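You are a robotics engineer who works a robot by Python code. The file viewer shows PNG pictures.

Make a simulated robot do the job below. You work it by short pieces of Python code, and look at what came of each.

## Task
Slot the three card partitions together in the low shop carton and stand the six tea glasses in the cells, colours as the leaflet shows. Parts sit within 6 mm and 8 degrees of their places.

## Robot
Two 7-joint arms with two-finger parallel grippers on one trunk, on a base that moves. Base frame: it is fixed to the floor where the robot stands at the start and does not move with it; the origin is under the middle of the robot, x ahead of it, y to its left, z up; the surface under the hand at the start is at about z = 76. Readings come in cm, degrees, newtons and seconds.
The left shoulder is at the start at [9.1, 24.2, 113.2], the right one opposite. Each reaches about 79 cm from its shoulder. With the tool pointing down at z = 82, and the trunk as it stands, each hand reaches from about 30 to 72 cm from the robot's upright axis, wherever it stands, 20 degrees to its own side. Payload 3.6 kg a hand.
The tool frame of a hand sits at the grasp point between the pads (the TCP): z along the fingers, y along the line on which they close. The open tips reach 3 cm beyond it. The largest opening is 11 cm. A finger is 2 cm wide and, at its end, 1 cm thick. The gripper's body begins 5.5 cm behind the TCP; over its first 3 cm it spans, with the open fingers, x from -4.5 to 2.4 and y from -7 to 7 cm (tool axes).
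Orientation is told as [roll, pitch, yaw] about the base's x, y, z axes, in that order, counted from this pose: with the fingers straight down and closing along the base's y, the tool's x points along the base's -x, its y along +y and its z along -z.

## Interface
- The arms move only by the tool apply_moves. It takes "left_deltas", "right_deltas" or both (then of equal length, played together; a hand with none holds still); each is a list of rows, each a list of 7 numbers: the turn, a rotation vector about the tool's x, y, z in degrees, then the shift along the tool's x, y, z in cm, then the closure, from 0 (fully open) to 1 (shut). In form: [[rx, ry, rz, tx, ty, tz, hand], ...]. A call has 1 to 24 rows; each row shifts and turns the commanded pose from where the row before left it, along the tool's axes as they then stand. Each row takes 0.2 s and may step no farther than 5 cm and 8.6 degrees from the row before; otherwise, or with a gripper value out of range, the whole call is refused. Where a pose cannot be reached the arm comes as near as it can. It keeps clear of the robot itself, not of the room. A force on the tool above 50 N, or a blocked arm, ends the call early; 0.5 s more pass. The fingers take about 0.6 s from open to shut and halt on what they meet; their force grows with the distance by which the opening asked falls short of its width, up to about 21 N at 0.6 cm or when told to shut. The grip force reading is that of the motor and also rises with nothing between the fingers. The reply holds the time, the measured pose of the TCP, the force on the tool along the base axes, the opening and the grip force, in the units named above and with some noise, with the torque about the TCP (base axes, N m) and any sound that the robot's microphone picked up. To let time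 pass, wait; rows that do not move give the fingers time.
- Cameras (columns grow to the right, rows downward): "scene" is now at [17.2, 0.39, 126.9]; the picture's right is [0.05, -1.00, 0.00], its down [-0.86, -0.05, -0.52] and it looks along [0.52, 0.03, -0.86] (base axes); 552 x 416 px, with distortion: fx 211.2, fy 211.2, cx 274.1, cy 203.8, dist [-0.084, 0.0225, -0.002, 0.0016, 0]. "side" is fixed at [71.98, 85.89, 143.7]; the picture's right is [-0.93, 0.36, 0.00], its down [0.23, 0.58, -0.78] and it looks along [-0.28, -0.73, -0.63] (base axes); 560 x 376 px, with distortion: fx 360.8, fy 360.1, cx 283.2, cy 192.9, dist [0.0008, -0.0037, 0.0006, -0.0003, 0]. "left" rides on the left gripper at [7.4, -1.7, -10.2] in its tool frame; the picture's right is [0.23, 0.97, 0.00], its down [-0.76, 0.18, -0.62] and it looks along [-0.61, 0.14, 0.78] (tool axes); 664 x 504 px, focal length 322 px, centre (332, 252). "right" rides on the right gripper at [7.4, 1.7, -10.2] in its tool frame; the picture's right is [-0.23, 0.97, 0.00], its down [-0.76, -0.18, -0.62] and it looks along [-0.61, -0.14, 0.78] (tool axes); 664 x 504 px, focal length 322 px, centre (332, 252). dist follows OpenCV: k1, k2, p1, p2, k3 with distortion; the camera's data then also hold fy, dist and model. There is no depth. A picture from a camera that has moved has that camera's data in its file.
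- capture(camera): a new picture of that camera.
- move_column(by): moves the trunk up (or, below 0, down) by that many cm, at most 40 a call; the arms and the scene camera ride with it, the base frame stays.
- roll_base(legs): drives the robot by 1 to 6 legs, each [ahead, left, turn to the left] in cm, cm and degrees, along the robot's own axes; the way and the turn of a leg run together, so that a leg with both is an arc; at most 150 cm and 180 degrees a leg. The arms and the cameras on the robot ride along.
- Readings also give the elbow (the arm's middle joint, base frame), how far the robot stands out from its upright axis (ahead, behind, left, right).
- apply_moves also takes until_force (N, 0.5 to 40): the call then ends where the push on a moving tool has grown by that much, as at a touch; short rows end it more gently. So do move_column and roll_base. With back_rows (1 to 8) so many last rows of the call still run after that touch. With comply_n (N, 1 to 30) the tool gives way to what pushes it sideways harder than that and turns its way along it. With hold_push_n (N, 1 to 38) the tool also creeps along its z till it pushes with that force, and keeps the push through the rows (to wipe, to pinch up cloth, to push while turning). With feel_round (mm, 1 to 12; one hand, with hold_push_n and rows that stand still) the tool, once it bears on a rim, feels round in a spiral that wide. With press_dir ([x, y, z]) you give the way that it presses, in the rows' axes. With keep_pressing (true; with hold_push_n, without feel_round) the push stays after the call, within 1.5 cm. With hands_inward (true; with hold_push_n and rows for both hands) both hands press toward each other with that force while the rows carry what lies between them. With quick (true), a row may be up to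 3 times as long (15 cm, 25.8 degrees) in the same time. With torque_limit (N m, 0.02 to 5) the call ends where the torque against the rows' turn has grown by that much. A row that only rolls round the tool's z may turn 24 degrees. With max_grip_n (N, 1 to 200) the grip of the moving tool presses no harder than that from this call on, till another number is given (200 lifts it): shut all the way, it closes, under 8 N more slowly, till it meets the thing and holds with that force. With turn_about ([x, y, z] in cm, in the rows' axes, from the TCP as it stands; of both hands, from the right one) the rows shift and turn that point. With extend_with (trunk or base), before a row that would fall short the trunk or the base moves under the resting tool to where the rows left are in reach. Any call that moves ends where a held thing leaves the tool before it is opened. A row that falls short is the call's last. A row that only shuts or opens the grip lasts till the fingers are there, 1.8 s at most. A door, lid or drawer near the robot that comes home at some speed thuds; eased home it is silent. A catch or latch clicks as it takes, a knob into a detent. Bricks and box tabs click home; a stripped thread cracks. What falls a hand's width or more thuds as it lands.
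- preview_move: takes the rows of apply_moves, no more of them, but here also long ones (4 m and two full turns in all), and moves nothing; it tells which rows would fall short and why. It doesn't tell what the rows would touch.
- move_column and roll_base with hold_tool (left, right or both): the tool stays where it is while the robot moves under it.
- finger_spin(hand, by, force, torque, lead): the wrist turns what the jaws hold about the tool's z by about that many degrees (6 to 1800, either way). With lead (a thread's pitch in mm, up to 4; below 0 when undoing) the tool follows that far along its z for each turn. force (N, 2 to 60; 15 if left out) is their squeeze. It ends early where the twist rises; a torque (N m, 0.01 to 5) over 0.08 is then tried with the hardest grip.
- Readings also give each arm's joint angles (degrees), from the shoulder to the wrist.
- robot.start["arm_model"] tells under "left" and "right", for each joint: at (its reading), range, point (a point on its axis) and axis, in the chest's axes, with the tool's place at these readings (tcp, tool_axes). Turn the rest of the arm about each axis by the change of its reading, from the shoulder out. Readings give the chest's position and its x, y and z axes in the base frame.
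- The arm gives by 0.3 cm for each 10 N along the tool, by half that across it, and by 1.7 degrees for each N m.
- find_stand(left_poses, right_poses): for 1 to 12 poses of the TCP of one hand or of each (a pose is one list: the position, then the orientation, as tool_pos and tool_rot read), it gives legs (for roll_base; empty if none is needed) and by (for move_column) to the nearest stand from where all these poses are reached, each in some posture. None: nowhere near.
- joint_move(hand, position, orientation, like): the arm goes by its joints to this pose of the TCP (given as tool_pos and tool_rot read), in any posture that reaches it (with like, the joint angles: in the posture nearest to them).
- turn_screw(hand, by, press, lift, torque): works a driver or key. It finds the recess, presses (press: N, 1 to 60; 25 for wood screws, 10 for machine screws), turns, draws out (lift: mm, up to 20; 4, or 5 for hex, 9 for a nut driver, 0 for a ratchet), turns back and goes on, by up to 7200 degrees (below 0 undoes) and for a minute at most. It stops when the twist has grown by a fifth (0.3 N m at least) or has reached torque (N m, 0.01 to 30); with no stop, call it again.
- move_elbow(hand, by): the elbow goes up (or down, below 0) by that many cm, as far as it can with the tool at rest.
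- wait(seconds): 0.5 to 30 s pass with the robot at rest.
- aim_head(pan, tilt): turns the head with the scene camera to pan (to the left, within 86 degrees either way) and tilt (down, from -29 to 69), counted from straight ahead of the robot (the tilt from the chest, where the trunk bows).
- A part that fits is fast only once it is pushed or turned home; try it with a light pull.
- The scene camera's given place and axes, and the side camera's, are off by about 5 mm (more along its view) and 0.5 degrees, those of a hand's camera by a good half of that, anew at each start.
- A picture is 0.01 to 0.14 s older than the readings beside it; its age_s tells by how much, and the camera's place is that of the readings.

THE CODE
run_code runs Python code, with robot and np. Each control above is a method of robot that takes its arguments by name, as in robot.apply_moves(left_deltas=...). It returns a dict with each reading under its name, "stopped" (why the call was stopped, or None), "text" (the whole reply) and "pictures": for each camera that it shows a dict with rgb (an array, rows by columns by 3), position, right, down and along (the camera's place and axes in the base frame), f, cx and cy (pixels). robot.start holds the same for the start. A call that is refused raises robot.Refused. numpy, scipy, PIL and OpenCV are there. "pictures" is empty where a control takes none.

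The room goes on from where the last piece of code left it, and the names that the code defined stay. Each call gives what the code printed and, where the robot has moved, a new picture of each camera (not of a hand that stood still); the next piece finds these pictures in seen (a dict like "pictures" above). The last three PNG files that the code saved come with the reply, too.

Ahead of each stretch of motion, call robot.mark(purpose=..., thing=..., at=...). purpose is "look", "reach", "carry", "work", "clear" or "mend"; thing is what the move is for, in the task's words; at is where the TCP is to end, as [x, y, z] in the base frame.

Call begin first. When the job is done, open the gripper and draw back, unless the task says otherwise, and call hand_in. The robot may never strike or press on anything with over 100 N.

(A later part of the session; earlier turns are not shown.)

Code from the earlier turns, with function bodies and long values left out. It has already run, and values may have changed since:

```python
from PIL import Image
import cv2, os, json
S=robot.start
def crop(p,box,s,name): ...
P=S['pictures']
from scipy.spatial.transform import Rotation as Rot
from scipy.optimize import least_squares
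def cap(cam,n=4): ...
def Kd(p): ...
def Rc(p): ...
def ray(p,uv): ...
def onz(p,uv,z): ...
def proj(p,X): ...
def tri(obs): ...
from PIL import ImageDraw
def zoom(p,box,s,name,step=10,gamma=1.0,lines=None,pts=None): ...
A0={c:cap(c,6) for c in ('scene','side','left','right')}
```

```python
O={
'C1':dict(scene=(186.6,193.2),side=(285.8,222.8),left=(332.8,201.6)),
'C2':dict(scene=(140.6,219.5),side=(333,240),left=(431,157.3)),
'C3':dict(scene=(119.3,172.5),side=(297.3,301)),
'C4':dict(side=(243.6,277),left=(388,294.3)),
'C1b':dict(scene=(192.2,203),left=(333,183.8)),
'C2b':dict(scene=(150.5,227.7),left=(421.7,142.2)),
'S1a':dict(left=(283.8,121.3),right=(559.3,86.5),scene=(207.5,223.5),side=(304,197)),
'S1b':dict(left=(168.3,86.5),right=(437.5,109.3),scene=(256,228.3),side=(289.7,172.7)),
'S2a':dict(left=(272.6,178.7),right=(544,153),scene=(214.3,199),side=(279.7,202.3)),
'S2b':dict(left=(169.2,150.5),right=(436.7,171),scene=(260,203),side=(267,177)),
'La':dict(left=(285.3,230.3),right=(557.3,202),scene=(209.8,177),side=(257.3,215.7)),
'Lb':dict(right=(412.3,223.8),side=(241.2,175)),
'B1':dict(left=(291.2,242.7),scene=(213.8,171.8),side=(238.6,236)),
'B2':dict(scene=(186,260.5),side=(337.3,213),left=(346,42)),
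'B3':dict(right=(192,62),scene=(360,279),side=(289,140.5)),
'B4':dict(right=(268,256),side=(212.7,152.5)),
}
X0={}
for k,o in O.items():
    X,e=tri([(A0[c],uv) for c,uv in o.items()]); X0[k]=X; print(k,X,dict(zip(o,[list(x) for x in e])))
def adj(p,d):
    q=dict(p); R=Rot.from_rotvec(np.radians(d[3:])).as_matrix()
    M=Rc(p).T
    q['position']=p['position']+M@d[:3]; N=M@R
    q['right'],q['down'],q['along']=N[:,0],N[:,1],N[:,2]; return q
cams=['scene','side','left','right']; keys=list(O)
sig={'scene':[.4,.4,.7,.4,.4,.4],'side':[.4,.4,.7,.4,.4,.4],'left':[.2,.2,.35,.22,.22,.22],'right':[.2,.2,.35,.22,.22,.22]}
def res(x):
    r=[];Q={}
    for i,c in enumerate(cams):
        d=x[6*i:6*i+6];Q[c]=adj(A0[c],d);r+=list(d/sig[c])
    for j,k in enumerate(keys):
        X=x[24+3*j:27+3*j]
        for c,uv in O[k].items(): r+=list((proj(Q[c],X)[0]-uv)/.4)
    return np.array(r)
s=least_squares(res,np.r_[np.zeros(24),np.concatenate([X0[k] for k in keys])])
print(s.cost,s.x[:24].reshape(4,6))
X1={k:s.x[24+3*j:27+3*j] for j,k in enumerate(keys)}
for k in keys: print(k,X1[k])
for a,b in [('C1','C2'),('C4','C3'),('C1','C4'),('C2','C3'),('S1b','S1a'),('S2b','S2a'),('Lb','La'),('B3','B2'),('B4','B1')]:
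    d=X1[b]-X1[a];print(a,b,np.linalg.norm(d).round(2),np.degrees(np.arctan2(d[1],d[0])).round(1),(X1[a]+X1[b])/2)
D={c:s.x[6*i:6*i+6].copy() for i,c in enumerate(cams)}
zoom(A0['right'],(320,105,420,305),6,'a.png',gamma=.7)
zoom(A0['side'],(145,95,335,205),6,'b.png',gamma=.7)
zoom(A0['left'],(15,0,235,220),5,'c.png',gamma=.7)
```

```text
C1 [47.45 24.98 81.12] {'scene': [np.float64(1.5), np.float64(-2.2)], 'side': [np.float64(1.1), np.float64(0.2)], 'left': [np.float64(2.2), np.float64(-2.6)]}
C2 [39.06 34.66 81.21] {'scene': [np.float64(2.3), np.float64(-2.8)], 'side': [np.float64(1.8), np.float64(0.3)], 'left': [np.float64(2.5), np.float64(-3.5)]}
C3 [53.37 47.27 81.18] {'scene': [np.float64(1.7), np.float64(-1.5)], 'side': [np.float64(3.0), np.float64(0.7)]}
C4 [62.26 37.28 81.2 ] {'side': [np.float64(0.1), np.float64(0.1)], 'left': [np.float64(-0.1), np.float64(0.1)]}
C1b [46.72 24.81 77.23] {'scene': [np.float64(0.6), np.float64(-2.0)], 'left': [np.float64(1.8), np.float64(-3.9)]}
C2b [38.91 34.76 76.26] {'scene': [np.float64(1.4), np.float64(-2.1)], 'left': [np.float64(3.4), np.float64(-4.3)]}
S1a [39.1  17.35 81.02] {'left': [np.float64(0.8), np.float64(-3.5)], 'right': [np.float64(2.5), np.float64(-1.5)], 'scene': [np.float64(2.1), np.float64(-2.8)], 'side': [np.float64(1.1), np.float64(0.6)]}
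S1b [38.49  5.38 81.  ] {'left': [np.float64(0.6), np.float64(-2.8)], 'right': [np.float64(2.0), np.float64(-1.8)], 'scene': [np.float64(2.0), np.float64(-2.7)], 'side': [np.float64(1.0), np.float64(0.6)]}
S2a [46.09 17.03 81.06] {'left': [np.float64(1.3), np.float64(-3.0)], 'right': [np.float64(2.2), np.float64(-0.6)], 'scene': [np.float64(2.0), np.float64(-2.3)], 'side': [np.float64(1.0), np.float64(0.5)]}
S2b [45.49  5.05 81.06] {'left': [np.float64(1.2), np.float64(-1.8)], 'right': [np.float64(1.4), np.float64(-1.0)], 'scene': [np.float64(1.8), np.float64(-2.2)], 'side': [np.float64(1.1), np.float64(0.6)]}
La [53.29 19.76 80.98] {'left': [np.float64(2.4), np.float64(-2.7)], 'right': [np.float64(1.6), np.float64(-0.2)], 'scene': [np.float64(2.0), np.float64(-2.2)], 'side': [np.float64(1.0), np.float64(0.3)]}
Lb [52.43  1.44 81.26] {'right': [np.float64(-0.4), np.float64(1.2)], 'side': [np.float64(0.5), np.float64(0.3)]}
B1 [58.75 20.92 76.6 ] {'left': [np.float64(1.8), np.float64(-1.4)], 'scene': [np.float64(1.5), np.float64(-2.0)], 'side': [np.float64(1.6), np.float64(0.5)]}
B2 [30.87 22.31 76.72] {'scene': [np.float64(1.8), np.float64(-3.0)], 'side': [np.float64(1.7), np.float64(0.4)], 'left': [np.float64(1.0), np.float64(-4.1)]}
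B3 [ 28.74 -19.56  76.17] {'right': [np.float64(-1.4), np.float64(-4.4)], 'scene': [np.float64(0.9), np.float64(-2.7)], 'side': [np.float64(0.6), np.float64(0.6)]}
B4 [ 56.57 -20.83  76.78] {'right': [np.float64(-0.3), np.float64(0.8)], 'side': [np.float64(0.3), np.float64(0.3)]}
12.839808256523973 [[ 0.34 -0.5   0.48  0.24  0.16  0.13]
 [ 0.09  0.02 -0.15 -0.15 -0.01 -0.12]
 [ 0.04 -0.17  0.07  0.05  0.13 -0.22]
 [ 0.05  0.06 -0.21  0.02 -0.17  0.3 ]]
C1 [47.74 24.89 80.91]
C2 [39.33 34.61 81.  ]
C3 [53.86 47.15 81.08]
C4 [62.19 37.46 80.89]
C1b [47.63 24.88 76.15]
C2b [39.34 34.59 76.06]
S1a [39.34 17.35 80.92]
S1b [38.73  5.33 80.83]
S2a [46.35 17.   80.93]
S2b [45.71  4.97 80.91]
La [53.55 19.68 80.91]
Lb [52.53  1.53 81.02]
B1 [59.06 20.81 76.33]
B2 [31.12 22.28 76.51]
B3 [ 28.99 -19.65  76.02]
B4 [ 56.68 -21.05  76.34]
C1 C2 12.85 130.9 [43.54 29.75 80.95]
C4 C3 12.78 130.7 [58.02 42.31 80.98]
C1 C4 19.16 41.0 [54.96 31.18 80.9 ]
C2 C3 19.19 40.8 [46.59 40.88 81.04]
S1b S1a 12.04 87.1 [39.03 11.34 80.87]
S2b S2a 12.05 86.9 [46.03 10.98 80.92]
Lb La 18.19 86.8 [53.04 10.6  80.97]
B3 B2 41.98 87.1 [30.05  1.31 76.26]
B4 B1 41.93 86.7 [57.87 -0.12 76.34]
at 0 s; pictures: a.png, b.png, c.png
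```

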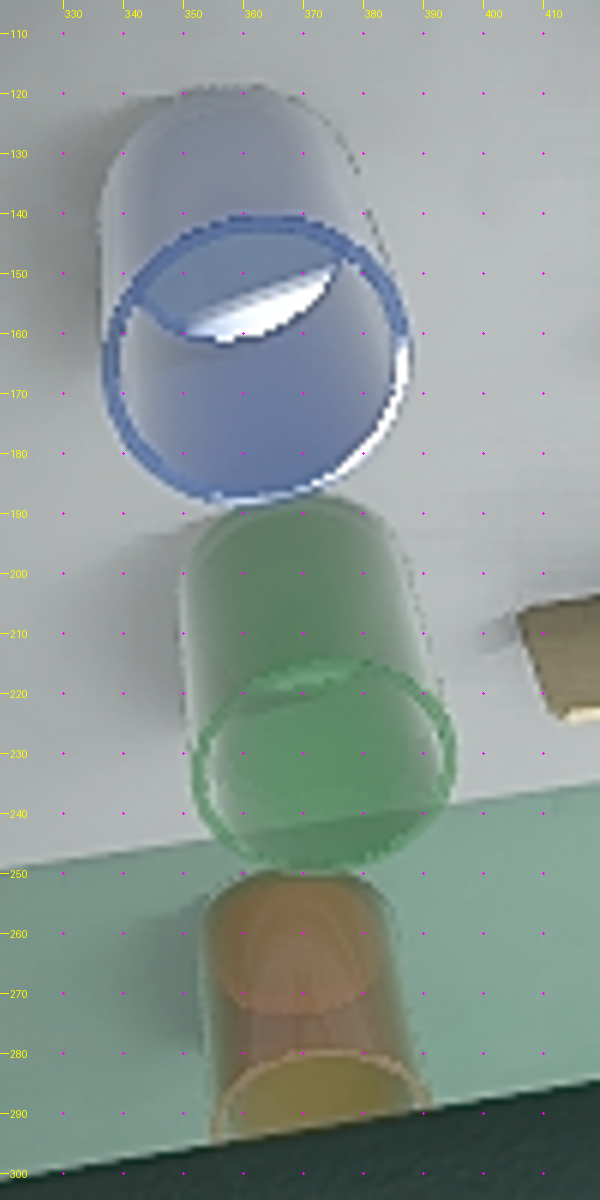

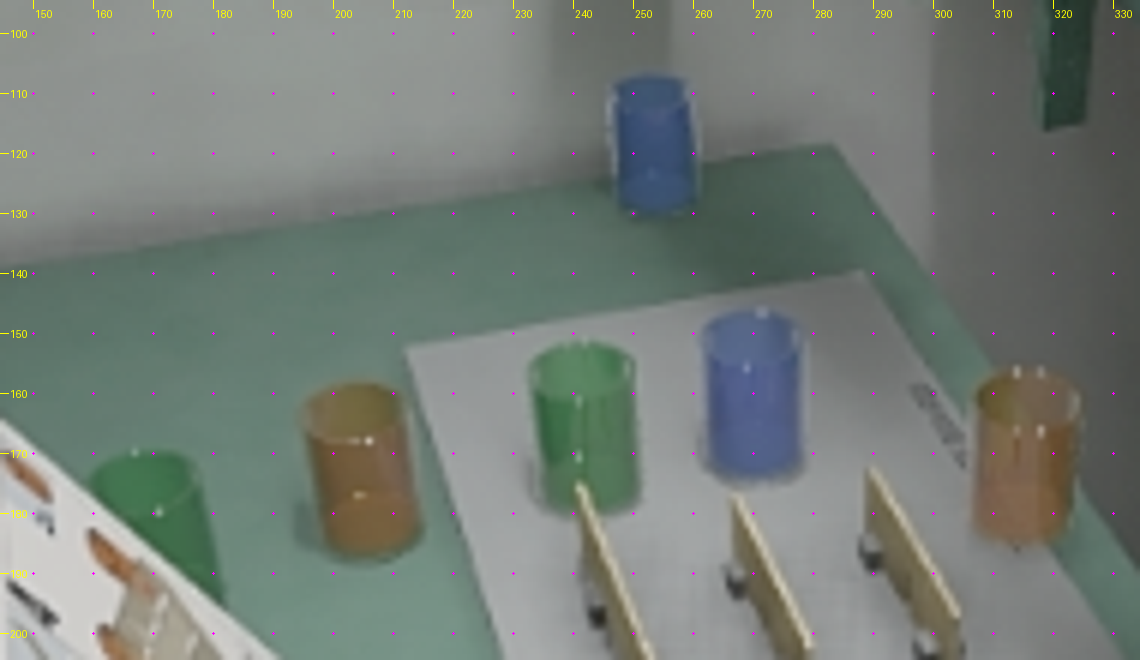

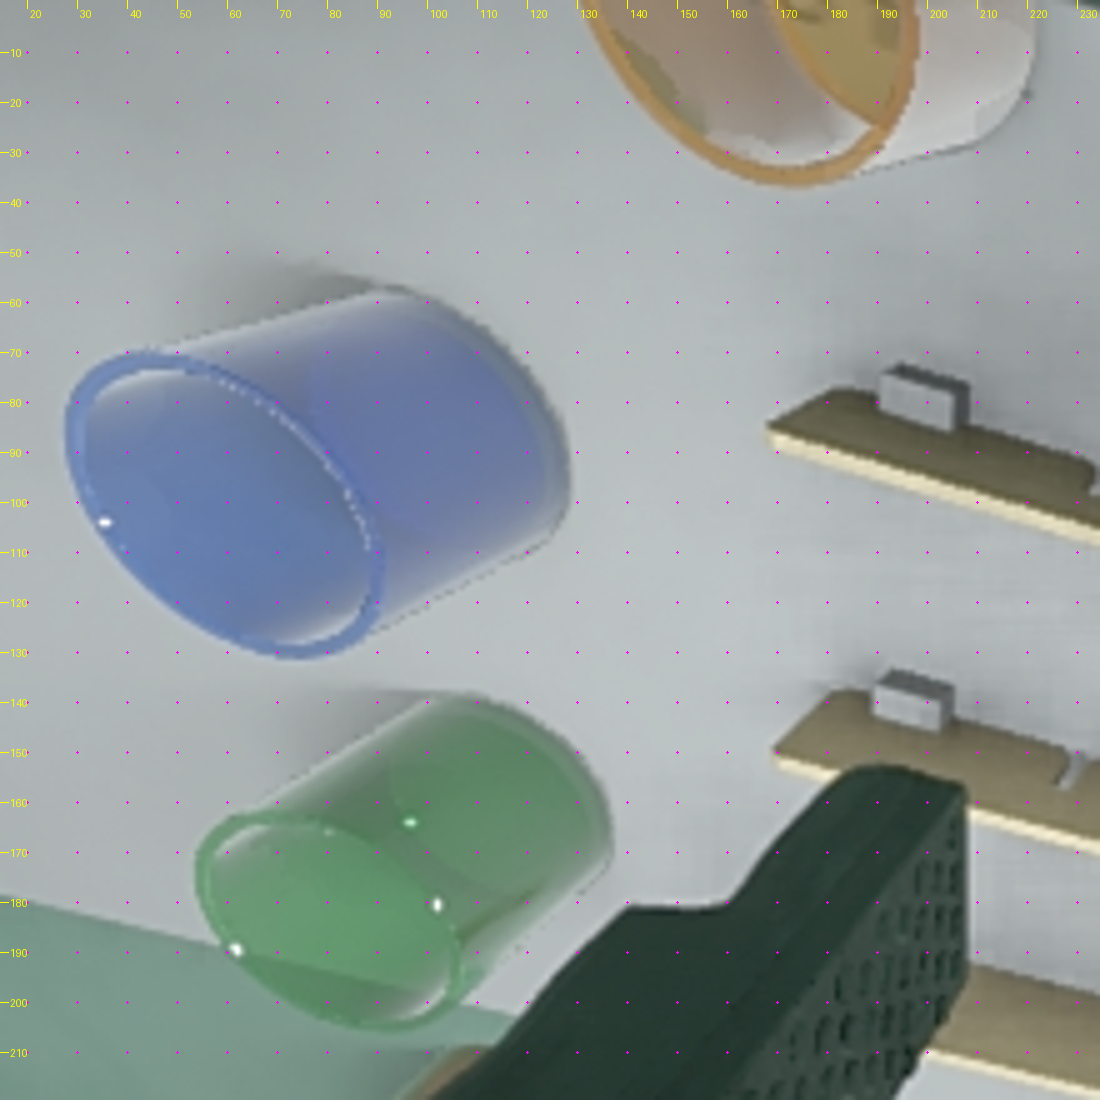

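```python
Q={c:adj(A0[c],D[c]) for c in cams}
G={
'blue1':dict(right=(362.2,164.5),left=(59.5,100.5),scene=(294.8,214),side=(269.8,150.7)),
'green1':dict(right=(373.5,232),left=(80.7,183.8),scene=(295.5,182.3),side=(241.5,156.2)),
'amber1':dict(scene=(245,256.8),side=(315.7,161.2)),
'blue2':dict(scene=(426,238.5),side=(252.7,110.3),right=(95,187.5)),
}
GP={}
for k,o in G.items():
    X,e=tri([(Q[c],uv) for c,uv in o.items()]); GP[k]=X; print(k,X,np.array(e).ravel())
for k,uv in dict(amber2=(203.5,163.1),green2=(168.7,174.8)).items():
    GP[k]=onz(Q['side'],uv,84); print(k,GP[k])
print(np.linalg.norm(onz(Q['right'],(336.4,166),GP['blue1'][2])-onz(Q['right'],(388.2,163),GP['blue1'][2])))
print('table',[onz(Q['scene'],uv,76) for uv in [(437,304),(0,252),(200,280),(403,170),(260,120)]],onz(Q['side'],(283,118.5),76),onz(Q['side'],(127,142),76))
print('leaflet',tri([(Q['scene'],(228,52)),(Q['side'],(133,155))]),tri([(Q['scene'],(82.5,48.5)),(Q['side'],(134,333))]),tri([(Q['scene'],(231,163)),(Q['side'],(219,228))]))
print('wall floor',onz(Q['scene'],(352,340),0))
for i in range(4):
    r=robot.capture(camera='left'); p=r['pictures']['left']; print(p['position'],p['along'].tolist(),p['right'].tolist(), list(r.keys()))
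cc=np.array([50.8,36.03]);ca=np.radians(40.9);u=np.array([np.cos(ca),np.sin(ca)]);v=np.array([-u[1],u[0]])
cells={(i,j):cc+6.3*i*u+3.15*j*v for i in(-1,0,1) for j in(-1,1)}
print(cells)
def fs(**k):
    r=robot.find_stand(**k); return r['text'] if isinstance(r,dict) else r
print('parts',fs(left_poses=[[53,10.6,81.4,0,0,87],[46,13.5,81.4,0,0,87],[39,13.8,81.4,0,0,87],[50.8,36,81.4,0,0,41],[49,38,81.4,0,0,131],[49,38,90,0,0,131]]))
for k,X in GP.items():
    print(k,'L',fs(left_poses=[[X[0],X[1],84.7,0,0,86],[X[0],X[1],96,0,0,86]]),'| R',fs(right_poses=[[X[0],X[1],84.7,0,0,0],[X[0],X[1],96,0,0,0]]))
print('cellsR',fs(right_poses=[[*c,z,0,0,-4] for c in cells.values() for z in (84.7,95)]))
print('cellsL',fs(left_poses=[[*c,z,0,0,86] for c in cells.values() for z in (84.7,95)]))
```

```text
blue1 [41.56 -3.61 83.9 ] [-1.2  0.3  1.3  0.6  0.2 -0.7  0.7  0.2]
green1 [50.62 -3.77 83.89] [-0.8  0.4  0.7  0.4  0.1 -0.3  0.5  0.2]
amber1 [30.86  6.65 83.9 ] [ 0.4 -0.6  0.5  0.2]
blue2 [ 37.54 -34.51  82.42] [ 0.7 -1.7  0.5  0.6 -1.  -1.3]
amber2 [62.18 -4.16 84.  ]
green2 [72.44 -1.86 84.  ]
5.54974495644731
table [array([ 23.73, -36.87,  76.  ]), array([29.77, 73.59, 76.  ]), array([26.85, 17.93, 76.  ]), array([ 63.44, -39.16,  76.  ]), array([85.22,  8.75, 76.  ])] [ 24.82 -36.41  76.  ] [ 83.97 -39.56  76.  ]
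leaflet (array([ 78.34,  15.13, 102.2 ]), [array([ 0.1, -0.3]), array([0.2, 0.3])]) (array([ 80.6 ,  57.3 , 102.37]), [array([-0.2,  0.3]), array([-0.7, -0.4])]) (array([63.1 , 16.05, 76.26]), [array([ 0.1, -0.1]), array([0.2, 0.1])])
wall floor [ 13.81 -40.8    0.  ]
[ 27.87  20.03 117.39] [0.6057, 0.1416, -0.783] [-0.2291, 0.9734, -0.0012] ['stopped', 'text', 'taken', 'pictures']
[ 27.87  20.03 117.39] [0.6057, 0.1416, -0.783] [-0.2291, 0.9734, -0.0012] ['stopped', 'text', 'taken', 'pictures']
[ 27.87  20.03 117.39] [0.6057, 0.1416, -0.783] [-0.2291, 0.9734, -0.0012] ['stopped', 'text', 'taken', 'pictures']
[ 27.87  20.03 117.39] [0.6057, 0.1416, -0.783] [-0.2291, 0.9734, -0.0012] ['stopped', 'text', 'taken', 'pictures']
{(-1, -1): array([48.1 , 29.52]), (-1, 1): array([43.98, 34.29]), (0, -1): array([52.86, 33.65]), (0, 1): array([48.74, 38.41]), (1, -1): array([57.62, 37.77]), (1, 1): array([53.5 , 42.54])}
parts legs: []
by: 0.0
blue1 L legs: [[0.0, -7.5, 0.0]]
by: 0.0 | R legs: []
by: 0.0
green1 L legs: []
by: -10.0 | R legs: []
by: 0.0
amber1 L legs: []
by: 0.0 | R legs: []
by: 0.0
blue2 L legs: [[0.0, -7.5, 0.0], [0.0, 0.0, -30.0]]
by: 0.0 | R legs: []
by: 0.0
amber2 L legs: [[7.5, 0.0, 0.0], [0.0, 0.0, -15.0]]
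by: 0.0 | R legs: [[7.5, 7.5, 0.0]]
by: 0.0
green2 L legs: [[7.5, 0.0, 0.0], [0.0, 0.0, -30.0]]
by: 0.0 | R legs: [[7.5, 0.0, 0.0], [0.0, 0.0, 30.0]]
by: 0.0
cellsR legs: [[15.0, 22.5, 0.0], [0.0, 0.0, 15.0]]
by: 0.0
cellsL legs: []
by: -10.0
at 0 s; pictures: scene, side
```

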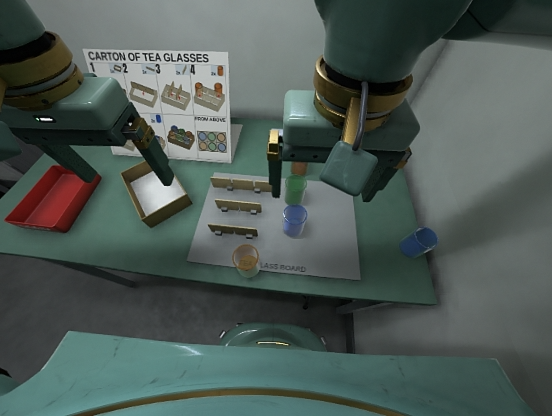

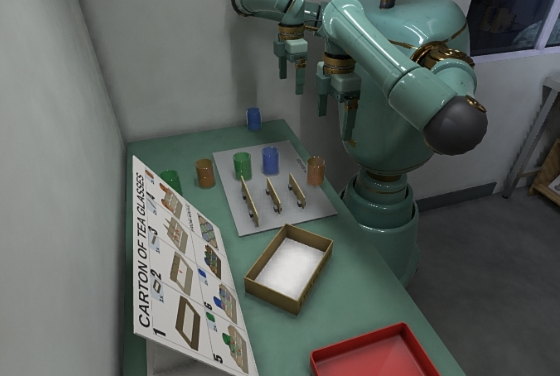

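```python
def ony(p,uv,y):
    v=ray(p,uv); o=np.array(p['position']); return o+v*(y-o[1])/v[1]
circ=lambda c,r,z,n=25:[[c[0]+r*np.cos(t),c[1]+r*np.sin(t),z] for t in np.linspace(0,2*np.pi,n)]
zoom(Q['side'],(290,0,500,310),4,'a.png',step=20,gamma=.7,lines=[circ((0,0),10,76),circ((0,0),15,76),circ((0,0),15,55),circ((0,0),27,10),[[0,0,0],[0,0,110]]])
zoom(Q['scene'],(0,0,552,416),2,'b.png',step=50,gamma=.6)
zoom(Q['right'],(0,0,332,260),4,'c.png',step=20,gamma=.7)
allR=[[72.4,-1.9,84.7,0,0,0],[72.4,-1.9,93,0,0,0],[37.3,-33.5,84.7,0,0,-90],[53.5,42.5,84.7,0,0,-4],[57.6,37.8,84.7,0,0,-4],[57.6,37.8,94,0,0,-4],[53.5,42.5,94,0,0,-4]]
print(fs(right_poses=allR))
print(fs(right_poses=allR+[[30.9,6.6,84.7,0,0,0]]))
print(fs(right_poses=allR[3:]))
print(fs(right_poses=allR[:2]))
print(fs(left_poses=[[72.4,-1.9,84.7,0,0,86],[72.4,-1.9,93,0,0,86]]))
print([m for m in dir(robot) if not m.startswith('_')])
```

```text
legs: [[15.0, 22.5, 0.0], [0.0, 0.0, 15.0]]
by: 0.0
legs: [[15.0, 22.5, 0.0], [0.0, 0.0, 60.0]]
by: 20.0
legs: [[15.0, 22.5, 0.0], [0.0, 0.0, 15.0]]
by: 0.0
legs: [[7.5, 0.0, 0.0], [0.0, 0.0, 30.0]]
by: 0.0
legs: [[7.5, 0.0, 0.0], [0.0, 0.0, -30.0]]
by: 0.0
['Refused', 'start']
at 0 s; pictures: scene, side, a.png, b.png, c.png
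```

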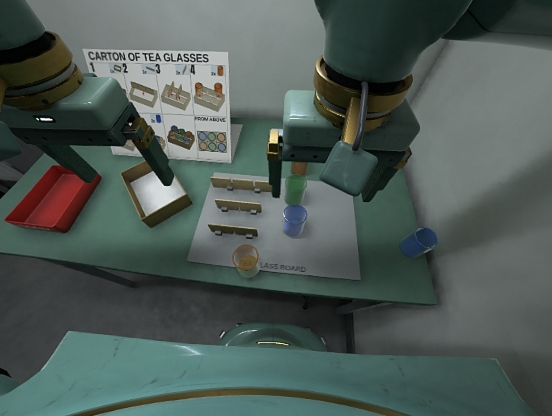

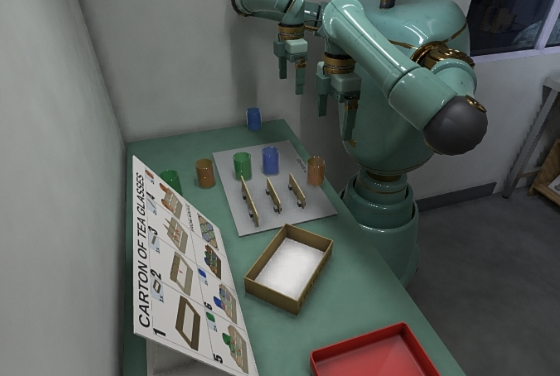

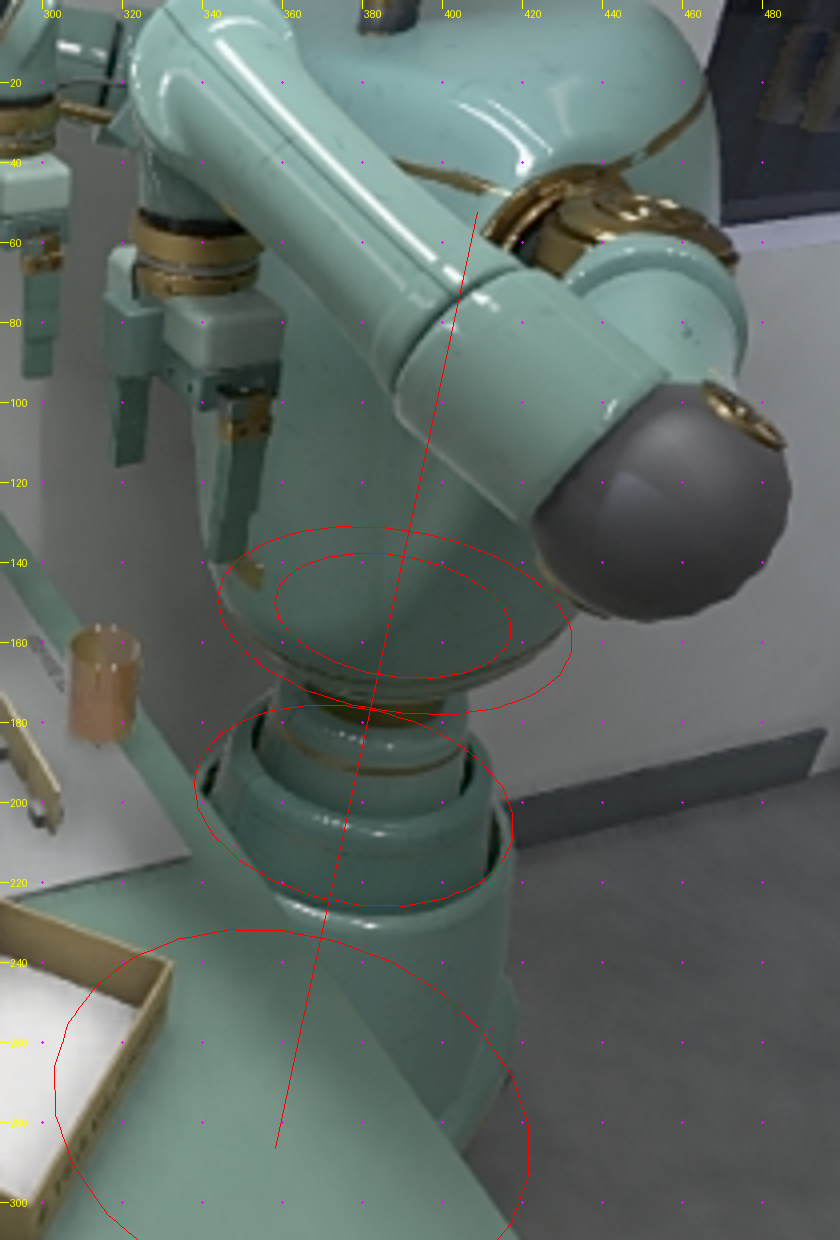

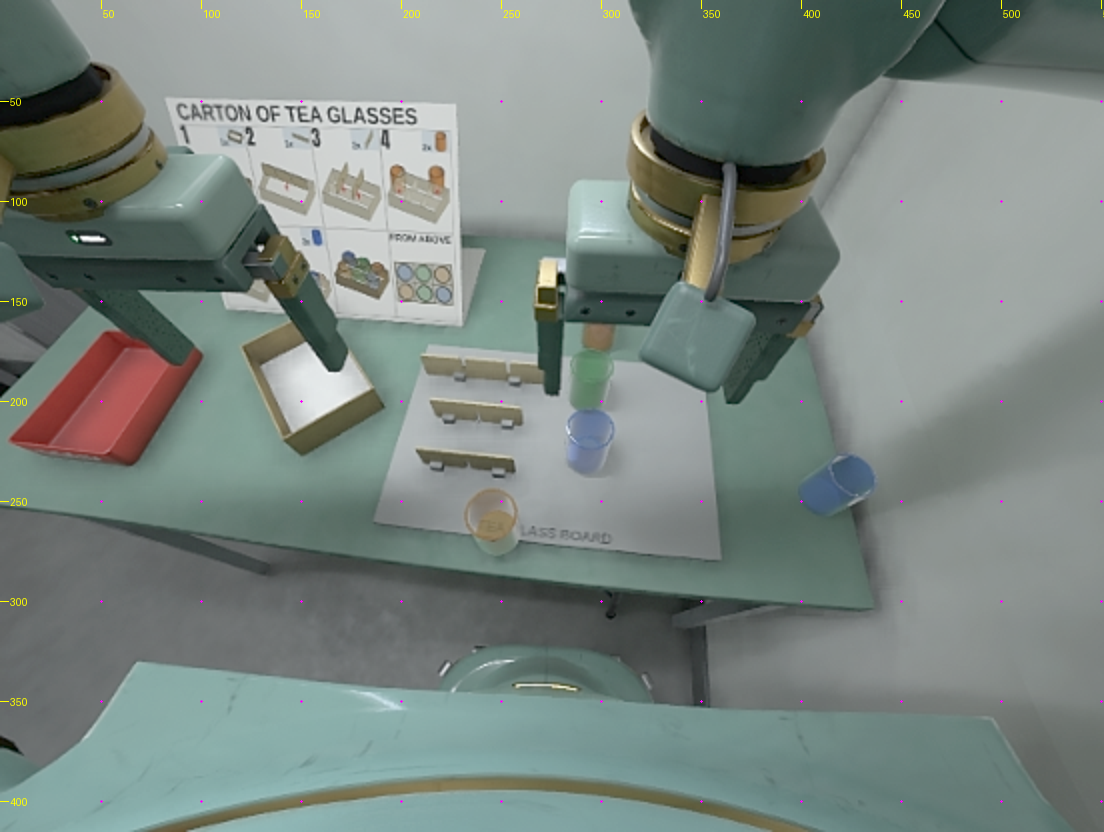

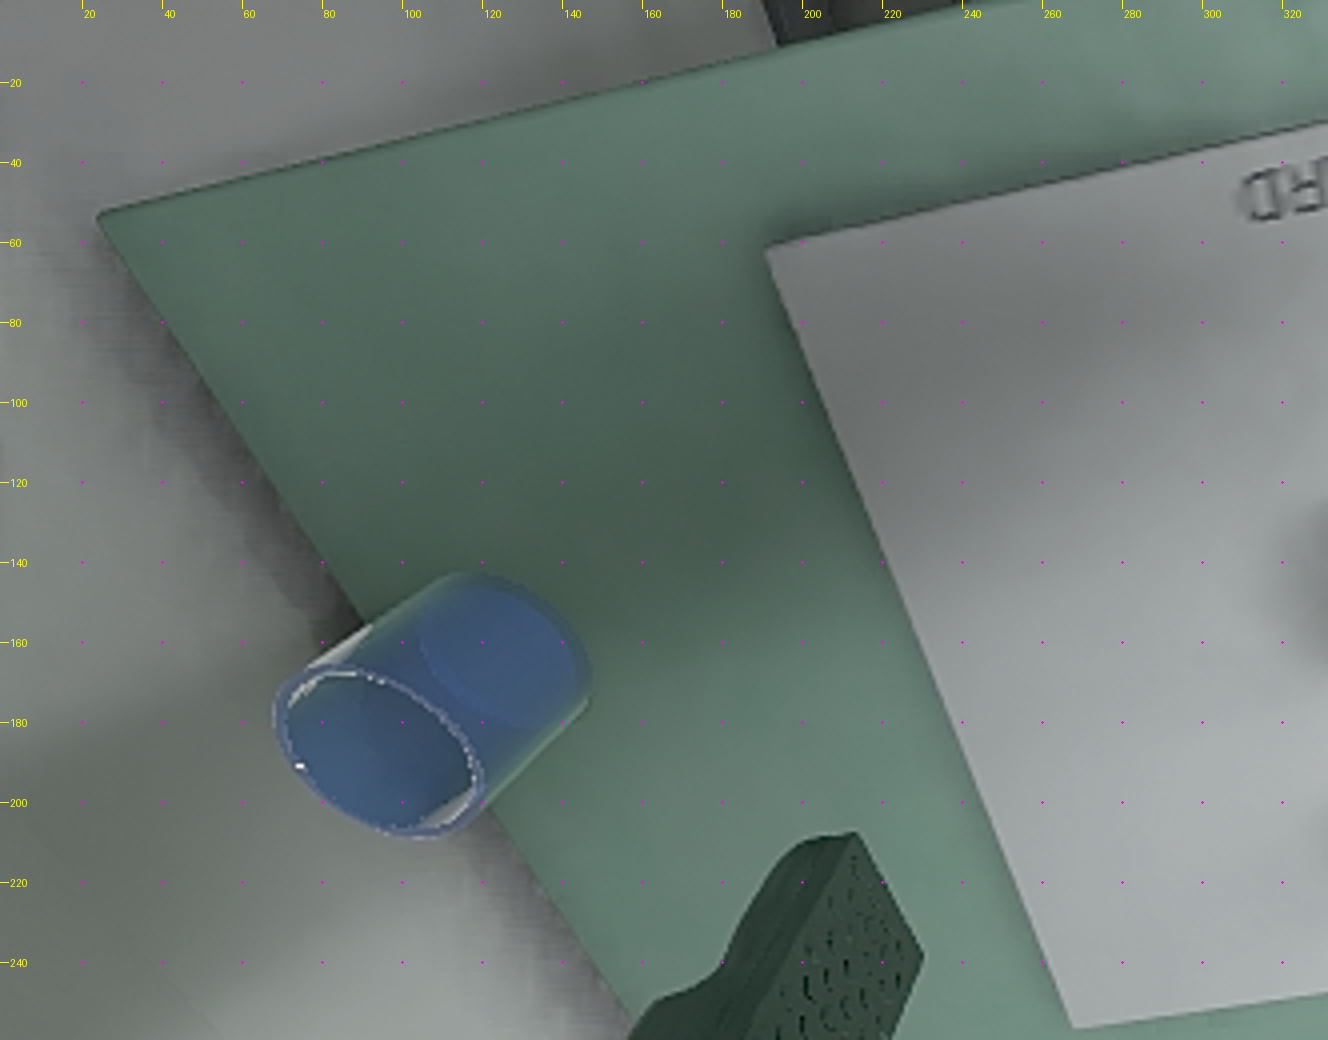

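```python
AM=S['arm_model']
R0=np.diag([-1.,1,-1])
def Rt(rpy): return Rot.from_euler('xyz',rpy,degrees=True).as_matrix()@R0
def rpy(R): return Rot.from_matrix(R@R0.T).as_euler('xyz',degrees=True)
def fk(h,q):
    m=AM[h]; R=np.eye(3); t=np.zeros(3); pts=[]
    for i in range(7):
        a=np.array(m['axis'][i]);a/=np.linalg.norm(a);p=np.array(m['point'][i]); pts.append(R@p+t)
        Ri=Rot.from_rotvec(a*np.radians(q[i]-m['at'][i])).as_matrix()
        t=R@(p-Ri@p)+t; R=R@Ri
    return R@np.array(m['tcp'])+t, R@np.array(m['tool_axes']).T, np.array(pts)
CA=np.array(S['chest axes']).T; CP=np.array(S['chest position'])
def ik(h,pos,rot,stand,q0=None,dz=0):
    Rb=Rot.from_euler('z',stand[2],degrees=True).as_matrix(); tb=np.array([stand[0],stand[1],dz])
    Rch=Rb@CA; tch=Rb@CP+tb
    p=Rch.T@(np.array(pos)-tch); R=Rch.T@Rt(rot); rg=np.array(AM[h]['range']); q0=np.array(AM[h]['at'] if q0 is None else q0)
    def f(q):
        a,b,_=fk(h,q); return np.r_[a-p,20*Rot.from_matrix(b@R.T).as_rotvec(),0.0005*(q-q0),0.05*((q-rg.mean(1))/(np.ptp(rg,axis=1)/2))**4]
    s=least_squares(f,np.clip(q0,rg[:,0]+1,rg[:,1]-1),bounds=(rg[:,0],rg[:,1]))
    return s.x,np.linalg.norm(s.fun[:6]),fk(h,s.x)[2]@Rch.T+tch
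print(fk('right',AM['right']['at'])[1], CA@fk('right',AM['right']['at'])[1])
T1=[('L',[53,10.6,81.4],-93),('Lp',[50.8,36,81.4],-139),('S2',[46,8.3,81.4],-93),('Sp',[55,36,81.4],-49),('Sp',[51.4,40.1,81.4],-49),('S1',[39,8.6,81.4],-93),('a1',[30.9,6.6,84.5],-94),('a1up',[30.9,6.6,92],-94),('c',[44,34.3,84.5],-94)]
T2=[('a2',[62.2,-4.2,84.5],-94),('g2',[72.4,-1.9,84.5],-94),('b1',[41.6,-3.6,84.5],-94),('b1u',[41.6,-3.6,95],-94),('b2',[37.3,-33.5,84.5],-94),('c',[57.6,37.8,84.5],-94),('c',[53.5,42.5,84.5],-94)]
for st,T in [((0,27,0),T1),((0,30,0),T1),((7.5,27,5),T2),((7,31,5),T2)]:
    print(st);q=None
    for n,p,y in T:
        q,e,pts=ik('right',p,[0,0,y],st,q); print('  ',n,q.round(0),round(e,2),'elbow',pts[3].round(0))
```

```text
[[-0.98 -0.    0.2 ]
 [-0.    1.   -0.  ]
 [-0.2  -0.   -0.98]] [[-1. -0. -0.]
 [-0.  1. -0.]
 [ 0. -0. -1.]]
(0, 27, 0)
   L [  88.   33.  -95.   91. -129.   94.  -56.] 0.0 elbow [ 36. -12. 107.]
   Lp [  89.   -9.  -97.   60. -127.   95.    1.] 0.0 elbow [ 39.  10. 106.]
   S2 [  96.   42. -108.  109. -126.   85.  -42.] 0.0 elbow [ 34. -16. 110.]
   Sp [  91.  -15. -102.   42. -117.   91. -100.] 0.0 elbow [ 38.  14. 107.]
   Sp [  90.  -20. -101.   44. -120.   92.  -94.] 0.0 elbow [ 37.  16. 107.]
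   S1 [  90.   48. -103.  125. -136.   92.  -34.] 0.0 elbow [ 32. -18. 108.]
   a1 [  92.   56. -105.  144. -142.   97.  -26.] 0.03 elbow [ 28. -22. 109.]
   a1up [  64.   51.  -56.  144. -155.  144.  -58.] 1.4 elbow [ 27. -20. 101.]
   c [  86.   -0.  -90.   86. -141.  109.  -35.] 0.0 elbow [ 39.   6. 105.]
(0, 30, 0)
   L [  88.   38.  -94.   92. -129.   94.  -59.] 0.0 elbow [ 35. -11. 107.]
   Lp [  89.   -3.  -97.   68. -127.   95.    2.] 0.0 elbow [ 39.  10. 106.]
   S2 [  96.   47. -107.  110. -126.   85.  -46.] 0.0 elbow [ 32. -15. 110.]
   Sp [  92.   -8. -103.   52. -116.   90.  -96.] 0.0 elbow [ 39.  13. 108.]
   Sp [  92.  -12. -102.   55. -119.   91.  -89.] 0.0 elbow [ 38.  15. 107.]
   S1 [  90.   53. -104.  126. -136.   90.  -38.] 0.0 elbow [ 29. -18. 108.]
   a1 [  68.   64.  -80.  144. -149.  109.  -43.] 0.24 elbow [ 23. -21. 105.]
   a1up [  56.   56.  -45.  144. -157.  147.  -68.] 1.63 elbow [ 24. -19. 101.]
   c [  84.    5.  -87.   91. -144.  111.  -37.] 0.0 elbow [ 39.   6. 104.]
(7.5, 27, 5)
   a2 [  90.   60.  -91.   94. -125.   94.  -74.] 0.0 elbow [ 39. -20. 109.]
   g2 [  94.   39.  -96.   60. -118.   93.  -88.] 0.0 elbow [ 46. -12. 109.]
   b1 [  83.   86.  -95.  140. -136.   91.  -51.] 0.0 elbow [ 26. -27. 111.]
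   b1u [  81.   89.  -67.  144. -125.  112.  -63.] 0.07 elbow [ 25. -27. 113.]
   b2 [  75.  113.  -93.  101. -105.   72. -115.] 0.0 elbow [ 13. -27. 117.]
   c [  95.   -3.  -99.   69. -122.   95.  -36.] 0.0 elbow [ 49.  11. 109.]
   c [  95.  -10. -101.   68. -121.   94.  -30.] 0.0 elbow [ 48.  15. 109.]
(7, 31, 5)
   a2 [  90.   62.  -91.   90. -124.   94.  -81.] 0.0 elbow [ 37. -17. 110.]
   g2 [  94.   41.  -95.   55. -117.   93.  -95.] 0.0 elbow [ 45.  -8. 109.]
   b1 [  82.   92.  -94.  136. -132.   88.  -60.] 0.0 elbow [ 22. -23. 112.]
   b1u [  88.   96.  -75.  140. -123.  109.  -72.] 0.0 elbow [ 21. -24. 114.]
   b2 [  80.  110.  -96.   90. -103.   75. -124.] 0.0 elbow [ 13. -23. 116.]
   c [  95.    5. -100.   77. -122.   94.  -36.] 0.0 elbow [ 49.  11. 109.]
   c [  96.   -3. -102.   77. -120.   93.  -28.] 0.0 elbow [ 48.  15. 110.]
at 0 s; pictures: none, as the robot has not moved
```

```python
from scipy.spatial.transform import Slerp
from scipy.ndimage import gaussian_filter1d, map_coordinates, gaussian_filter
LOG=[S]
CMD={h:[np.array(S[h+'_tool_pos'],float),Rt([0,0,0]),0.0] for h in('left','right')}
CMD['left'][0]=np.array([35.0,21.67,107.03]); CMD['right'][0]=np.array([34.42,-5.4,106.33])
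clo=lambda w:1-w/11.
def plan(h,wps,rot=None,width=None,v=3.2,w=6.5,rnd=2.0,rs=(0,1),gs=(0,1),nmin=2):
    p0,Ra,g0=CMD[h]; Rb=Ra if rot is None else (Rt(rot) if np.ndim(rot)==1 else rot); g1=g0 if width is None else clo(width)
    W=np.vstack([p0,np.atleast_2d(np.array(wps,float))]); d=np.r_[0,np.cumsum(np.linalg.norm(np.diff(W,axis=0),axis=1)+1e-9)]
    N=400; s=np.linspace(0,d[-1],N); Pp=np.stack([np.interp(s,d,W[:,k]) for k in range(3)],1)
    if len(W)>2 and rnd>0:
        E=np.vstack([2*Pp[0]-Pp[:0:-1],Pp,2*Pp[-1]-Pp[-2::-1]]); Pp=gaussian_filter1d(E,rnd/(d[-1]/N),axis=0)[N-1:2*N-1]
    d=np.r_[0,np.cumsum(np.linalg.norm(np.diff(Pp,axis=0),axis=1)+1e-12)]; d/=d[-1]
    rv=Rot.from_matrix(Ra.T@Rb).as_rotvec()
    for n in range(nmin,25):
        t=(np.arange(n)+.5)/n; vel=np.minimum(1,np.minimum(t,1-t)/.25)**.8; f=np.cumsum(vel)/vel.sum()
        rows=[];p,R=p0,Ra
        for x in f:
            pn=np.array([np.interp(x,d,Pp[:,k]) for k in range(3)]); a=np.clip((x-rs[0])/(rs[1]-rs[0]),0,1); b=np.clip((x-gs[0])/(gs[1]-gs[0]),0,1)
            Rn=Ra@Rot.from_rotvec(rv*a).as_matrix()
            rows.append([*np.degrees(Rot.from_matrix(R.T@Rn).as_rotvec()),*(R.T@(pn-p)),g0+(g1-g0)*b]); p,R=pn,Rn
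        rows=np.array(rows)
        if np.linalg.norm(rows[:,3:6],axis=1).max()<=v and np.linalg.norm(rows[:,:3],axis=1).max()<=w: break
    return rows.tolist(),[p,R,g1]
def show(r,h):
    print('t',r['time'],'stopped:',r['stopped'],'| pos',r[h+'_tool_pos'],'rot',r[h+'_tool_rot'],'F',r[h+'_force'],'M',r[h+'_moment'],'w',r[h+'_width'],'gf',r[h+'_gripper_force'],'q',r[h+'_joint angles'],'elbow',r[h+'_elbow'],'chest',r['chest position'])
    known=('time','left_','right_','trunk travel','robot x','stands out','chest','head pan')
    ex=[l for l in r['text'].split('\n') if not l.startswith(known) or 'mean' in l]
    if ex: print('   ',ex)
def go(h,wps,rot=None,width=None,still=0,kw={},**k):
    rows,c=plan(h,wps,rot,width,**k); rows+= [[0]*6+[c[2]]]*still
    r=robot.apply_moves(**{h+'_deltas':rows},**kw); LOG.append(r); CMD[h]=c
    print(len(rows),'rows; cmd',c[0],rpy(c[1])); show(r,h); return r
def pre(h,wps,rot=None,width=None,**k):
    rows,c=plan(h,wps,rot,width,**k); t=robot.preview_move(**{h+'_deltas':rows})['text']; print(len(rows),t); return t
t=pre('left',[[51,11.8,94],[53.04,10.6,87.5]],[0,0,86.9],4.0,w=7.5)
```

```text
15 every row is in reach
at 0 s; pictures: scene, side
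```

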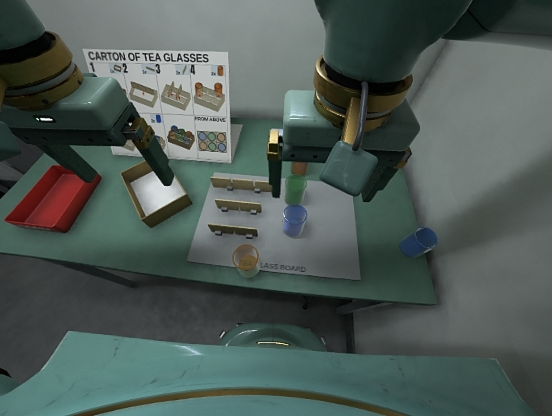

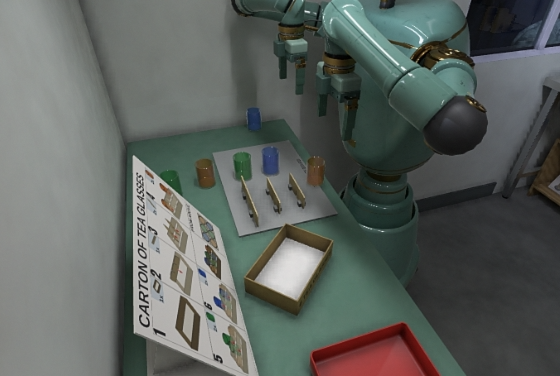

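```python
robot.mark(purpose='reach',thing='long card partition',at=[53.04,10.6,81.5])
r=go('left',[[51,11.8,94],[53.04,10.6,87.5]],[0,0,86.9],4.0,w=7.5)
def camrel(r,h):
    p=r['pictures'][h]; R=Rt(r[h+'_tool_rot']); return R.T@(p['position']-np.array(r[h+'_tool_pos'])), R.T@Rc(p).T
print(r['pictures'].keys())
for x in (S,r):
    a,b=camrel(x,'left'); print(a,b.T.round(4).tolist())
A1={c:cap(c,4) for c in ('scene','side','left','right')}
print(r['pictures']['left']['position'],A1['left']['position'],A1['right']['position'],A1['scene']['position'],r['right_tool_pos'],r['right_tool_rot'])
zoom(A1['left'],(0,0,664,340),2,'a.png',step=50,gamma=.8)
```

```text
15 rows; cmd [53.04 10.6  87.5 ] [ 0.   0.  86.9]
t 3.6 stopped: None | pos [53.1, 10.7, 87.48] rot [0.0, 0.1, 86.9] F [-0.5, -0.2, 0.6] M [0.03, 0.02, 0.0] w 4.1 gf 0.1 q [84.1, 25.1, -77.8, 90.0, -144.2, 115.9, -69.0] elbow [37.3, 34.9, 104.77] chest [7.1, -0.05, 113.6]
    ["left joints allow a turn about the tool's z of: [120.0, -250.0]"]
dict_keys([])
[  7.18  -1.69 -10.37] [[0.2274, 0.9738, -0.0018], [-0.7612, 0.1766, -0.6239], [-0.6073, 0.1433, 0.7814]]
Traceback (most recent call last):
  File "code9", line 8, in <module>
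    a,b=camrel(x,'left'); print(a,b.T.round(4).tolist())
        ~~~~~~^^^^^^^^^^
  File "code9", line 5, in camrel
    p=r['pictures'][h]; R=Rt(r[h+'_tool_rot']); return R.T@(p['position']-np.array(r[h+'_tool_pos'])), R.T@Rc(p).T
      ~~~~~~~~~~~~~^^^
KeyError: 'left'
at 4 s; pictures: scene, left, side
```

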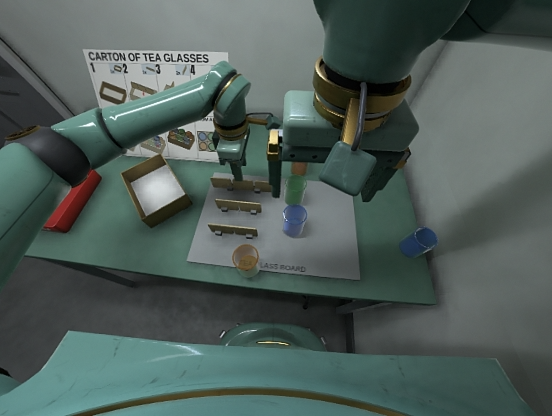

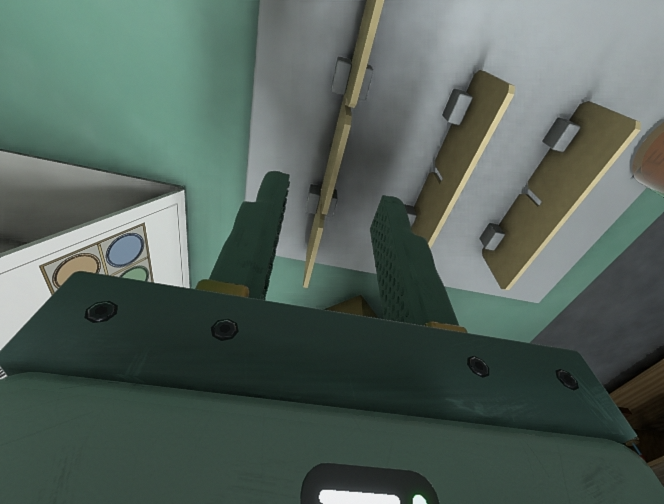

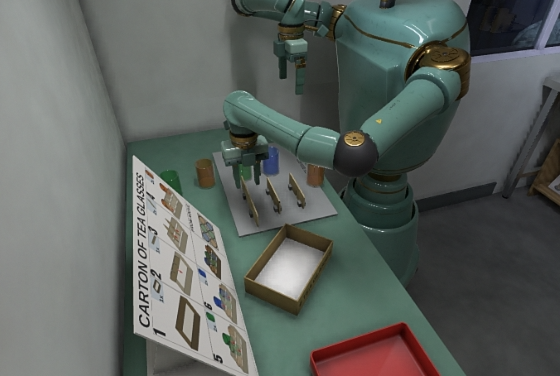

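```python
def camrel(r,p,h):
    R=Rt(r[h+'_tool_rot']); return R.T@(p['position']-np.array(r[h+'_tool_pos'])), R.T@Rc(p).T
A1={c:cap(c,4) for c in ('scene','side','left','right')}
for x,A in ((S,A0),(r,A1)):
  for h in('left','right'):
    a,b=camrel(x,A[h],h); print(h,a,b.T.round(4).tolist(),A[h]['position'])
print(A1['scene']['position'],A1['scene']['along'].tolist(),r['right_tool_pos'],r['right_tool_rot'])
q=adj(A1['left'],D['left'])
L=[[X1[a],X1[b]] for a,b in [('S1b','S1a'),('S2b','S2a'),('Lb','La')]]
zoom(q,(230,0,450,310),4,'a.png',gamma=.7,lines=L)
zoom(q,(400,55,664,310),5,'b.png',gamma=.7,lines=L)
zoom(A1['scene'],(75,40,240,235),6,'c.png',step=50,gamma=.9)
```

```text
left [  7.18  -1.69 -10.37] [[0.2274, 0.9738, -0.0018], [-0.7612, 0.1766, -0.6239], [-0.6073, 0.1433, 0.7814]] [ 27.87  20.03 117.39]
right [  7.35   1.91 -10.28] [[-0.2258, 0.9742, -0.001], [-0.7619, -0.1774, -0.6229], [-0.607, -0.1399, 0.7822]] [ 27.15  -3.49 116.59]
left [  7.45  -1.7  -10.43] [[0.2287, 0.9735, 0.0002], [-0.7611, 0.179, -0.6233], [-0.6067, 0.1425, 0.782]] [54.4   3.19 97.92]
right [  7.34   1.92 -10.28] [[-0.2258, 0.9742, -0.0009], [-0.7623, -0.1774, -0.6224], [-0.6065, -0.1399, 0.7826]] [ 27.16  -3.47 116.61]
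[ 17.15   0.38 126.99] [0.515, 0.0276, -0.8568] [34.48, -5.39, 106.32] [0.0, 0.1, 0.0]
at 4 s; pictures: a.png, b.png, c.png
```

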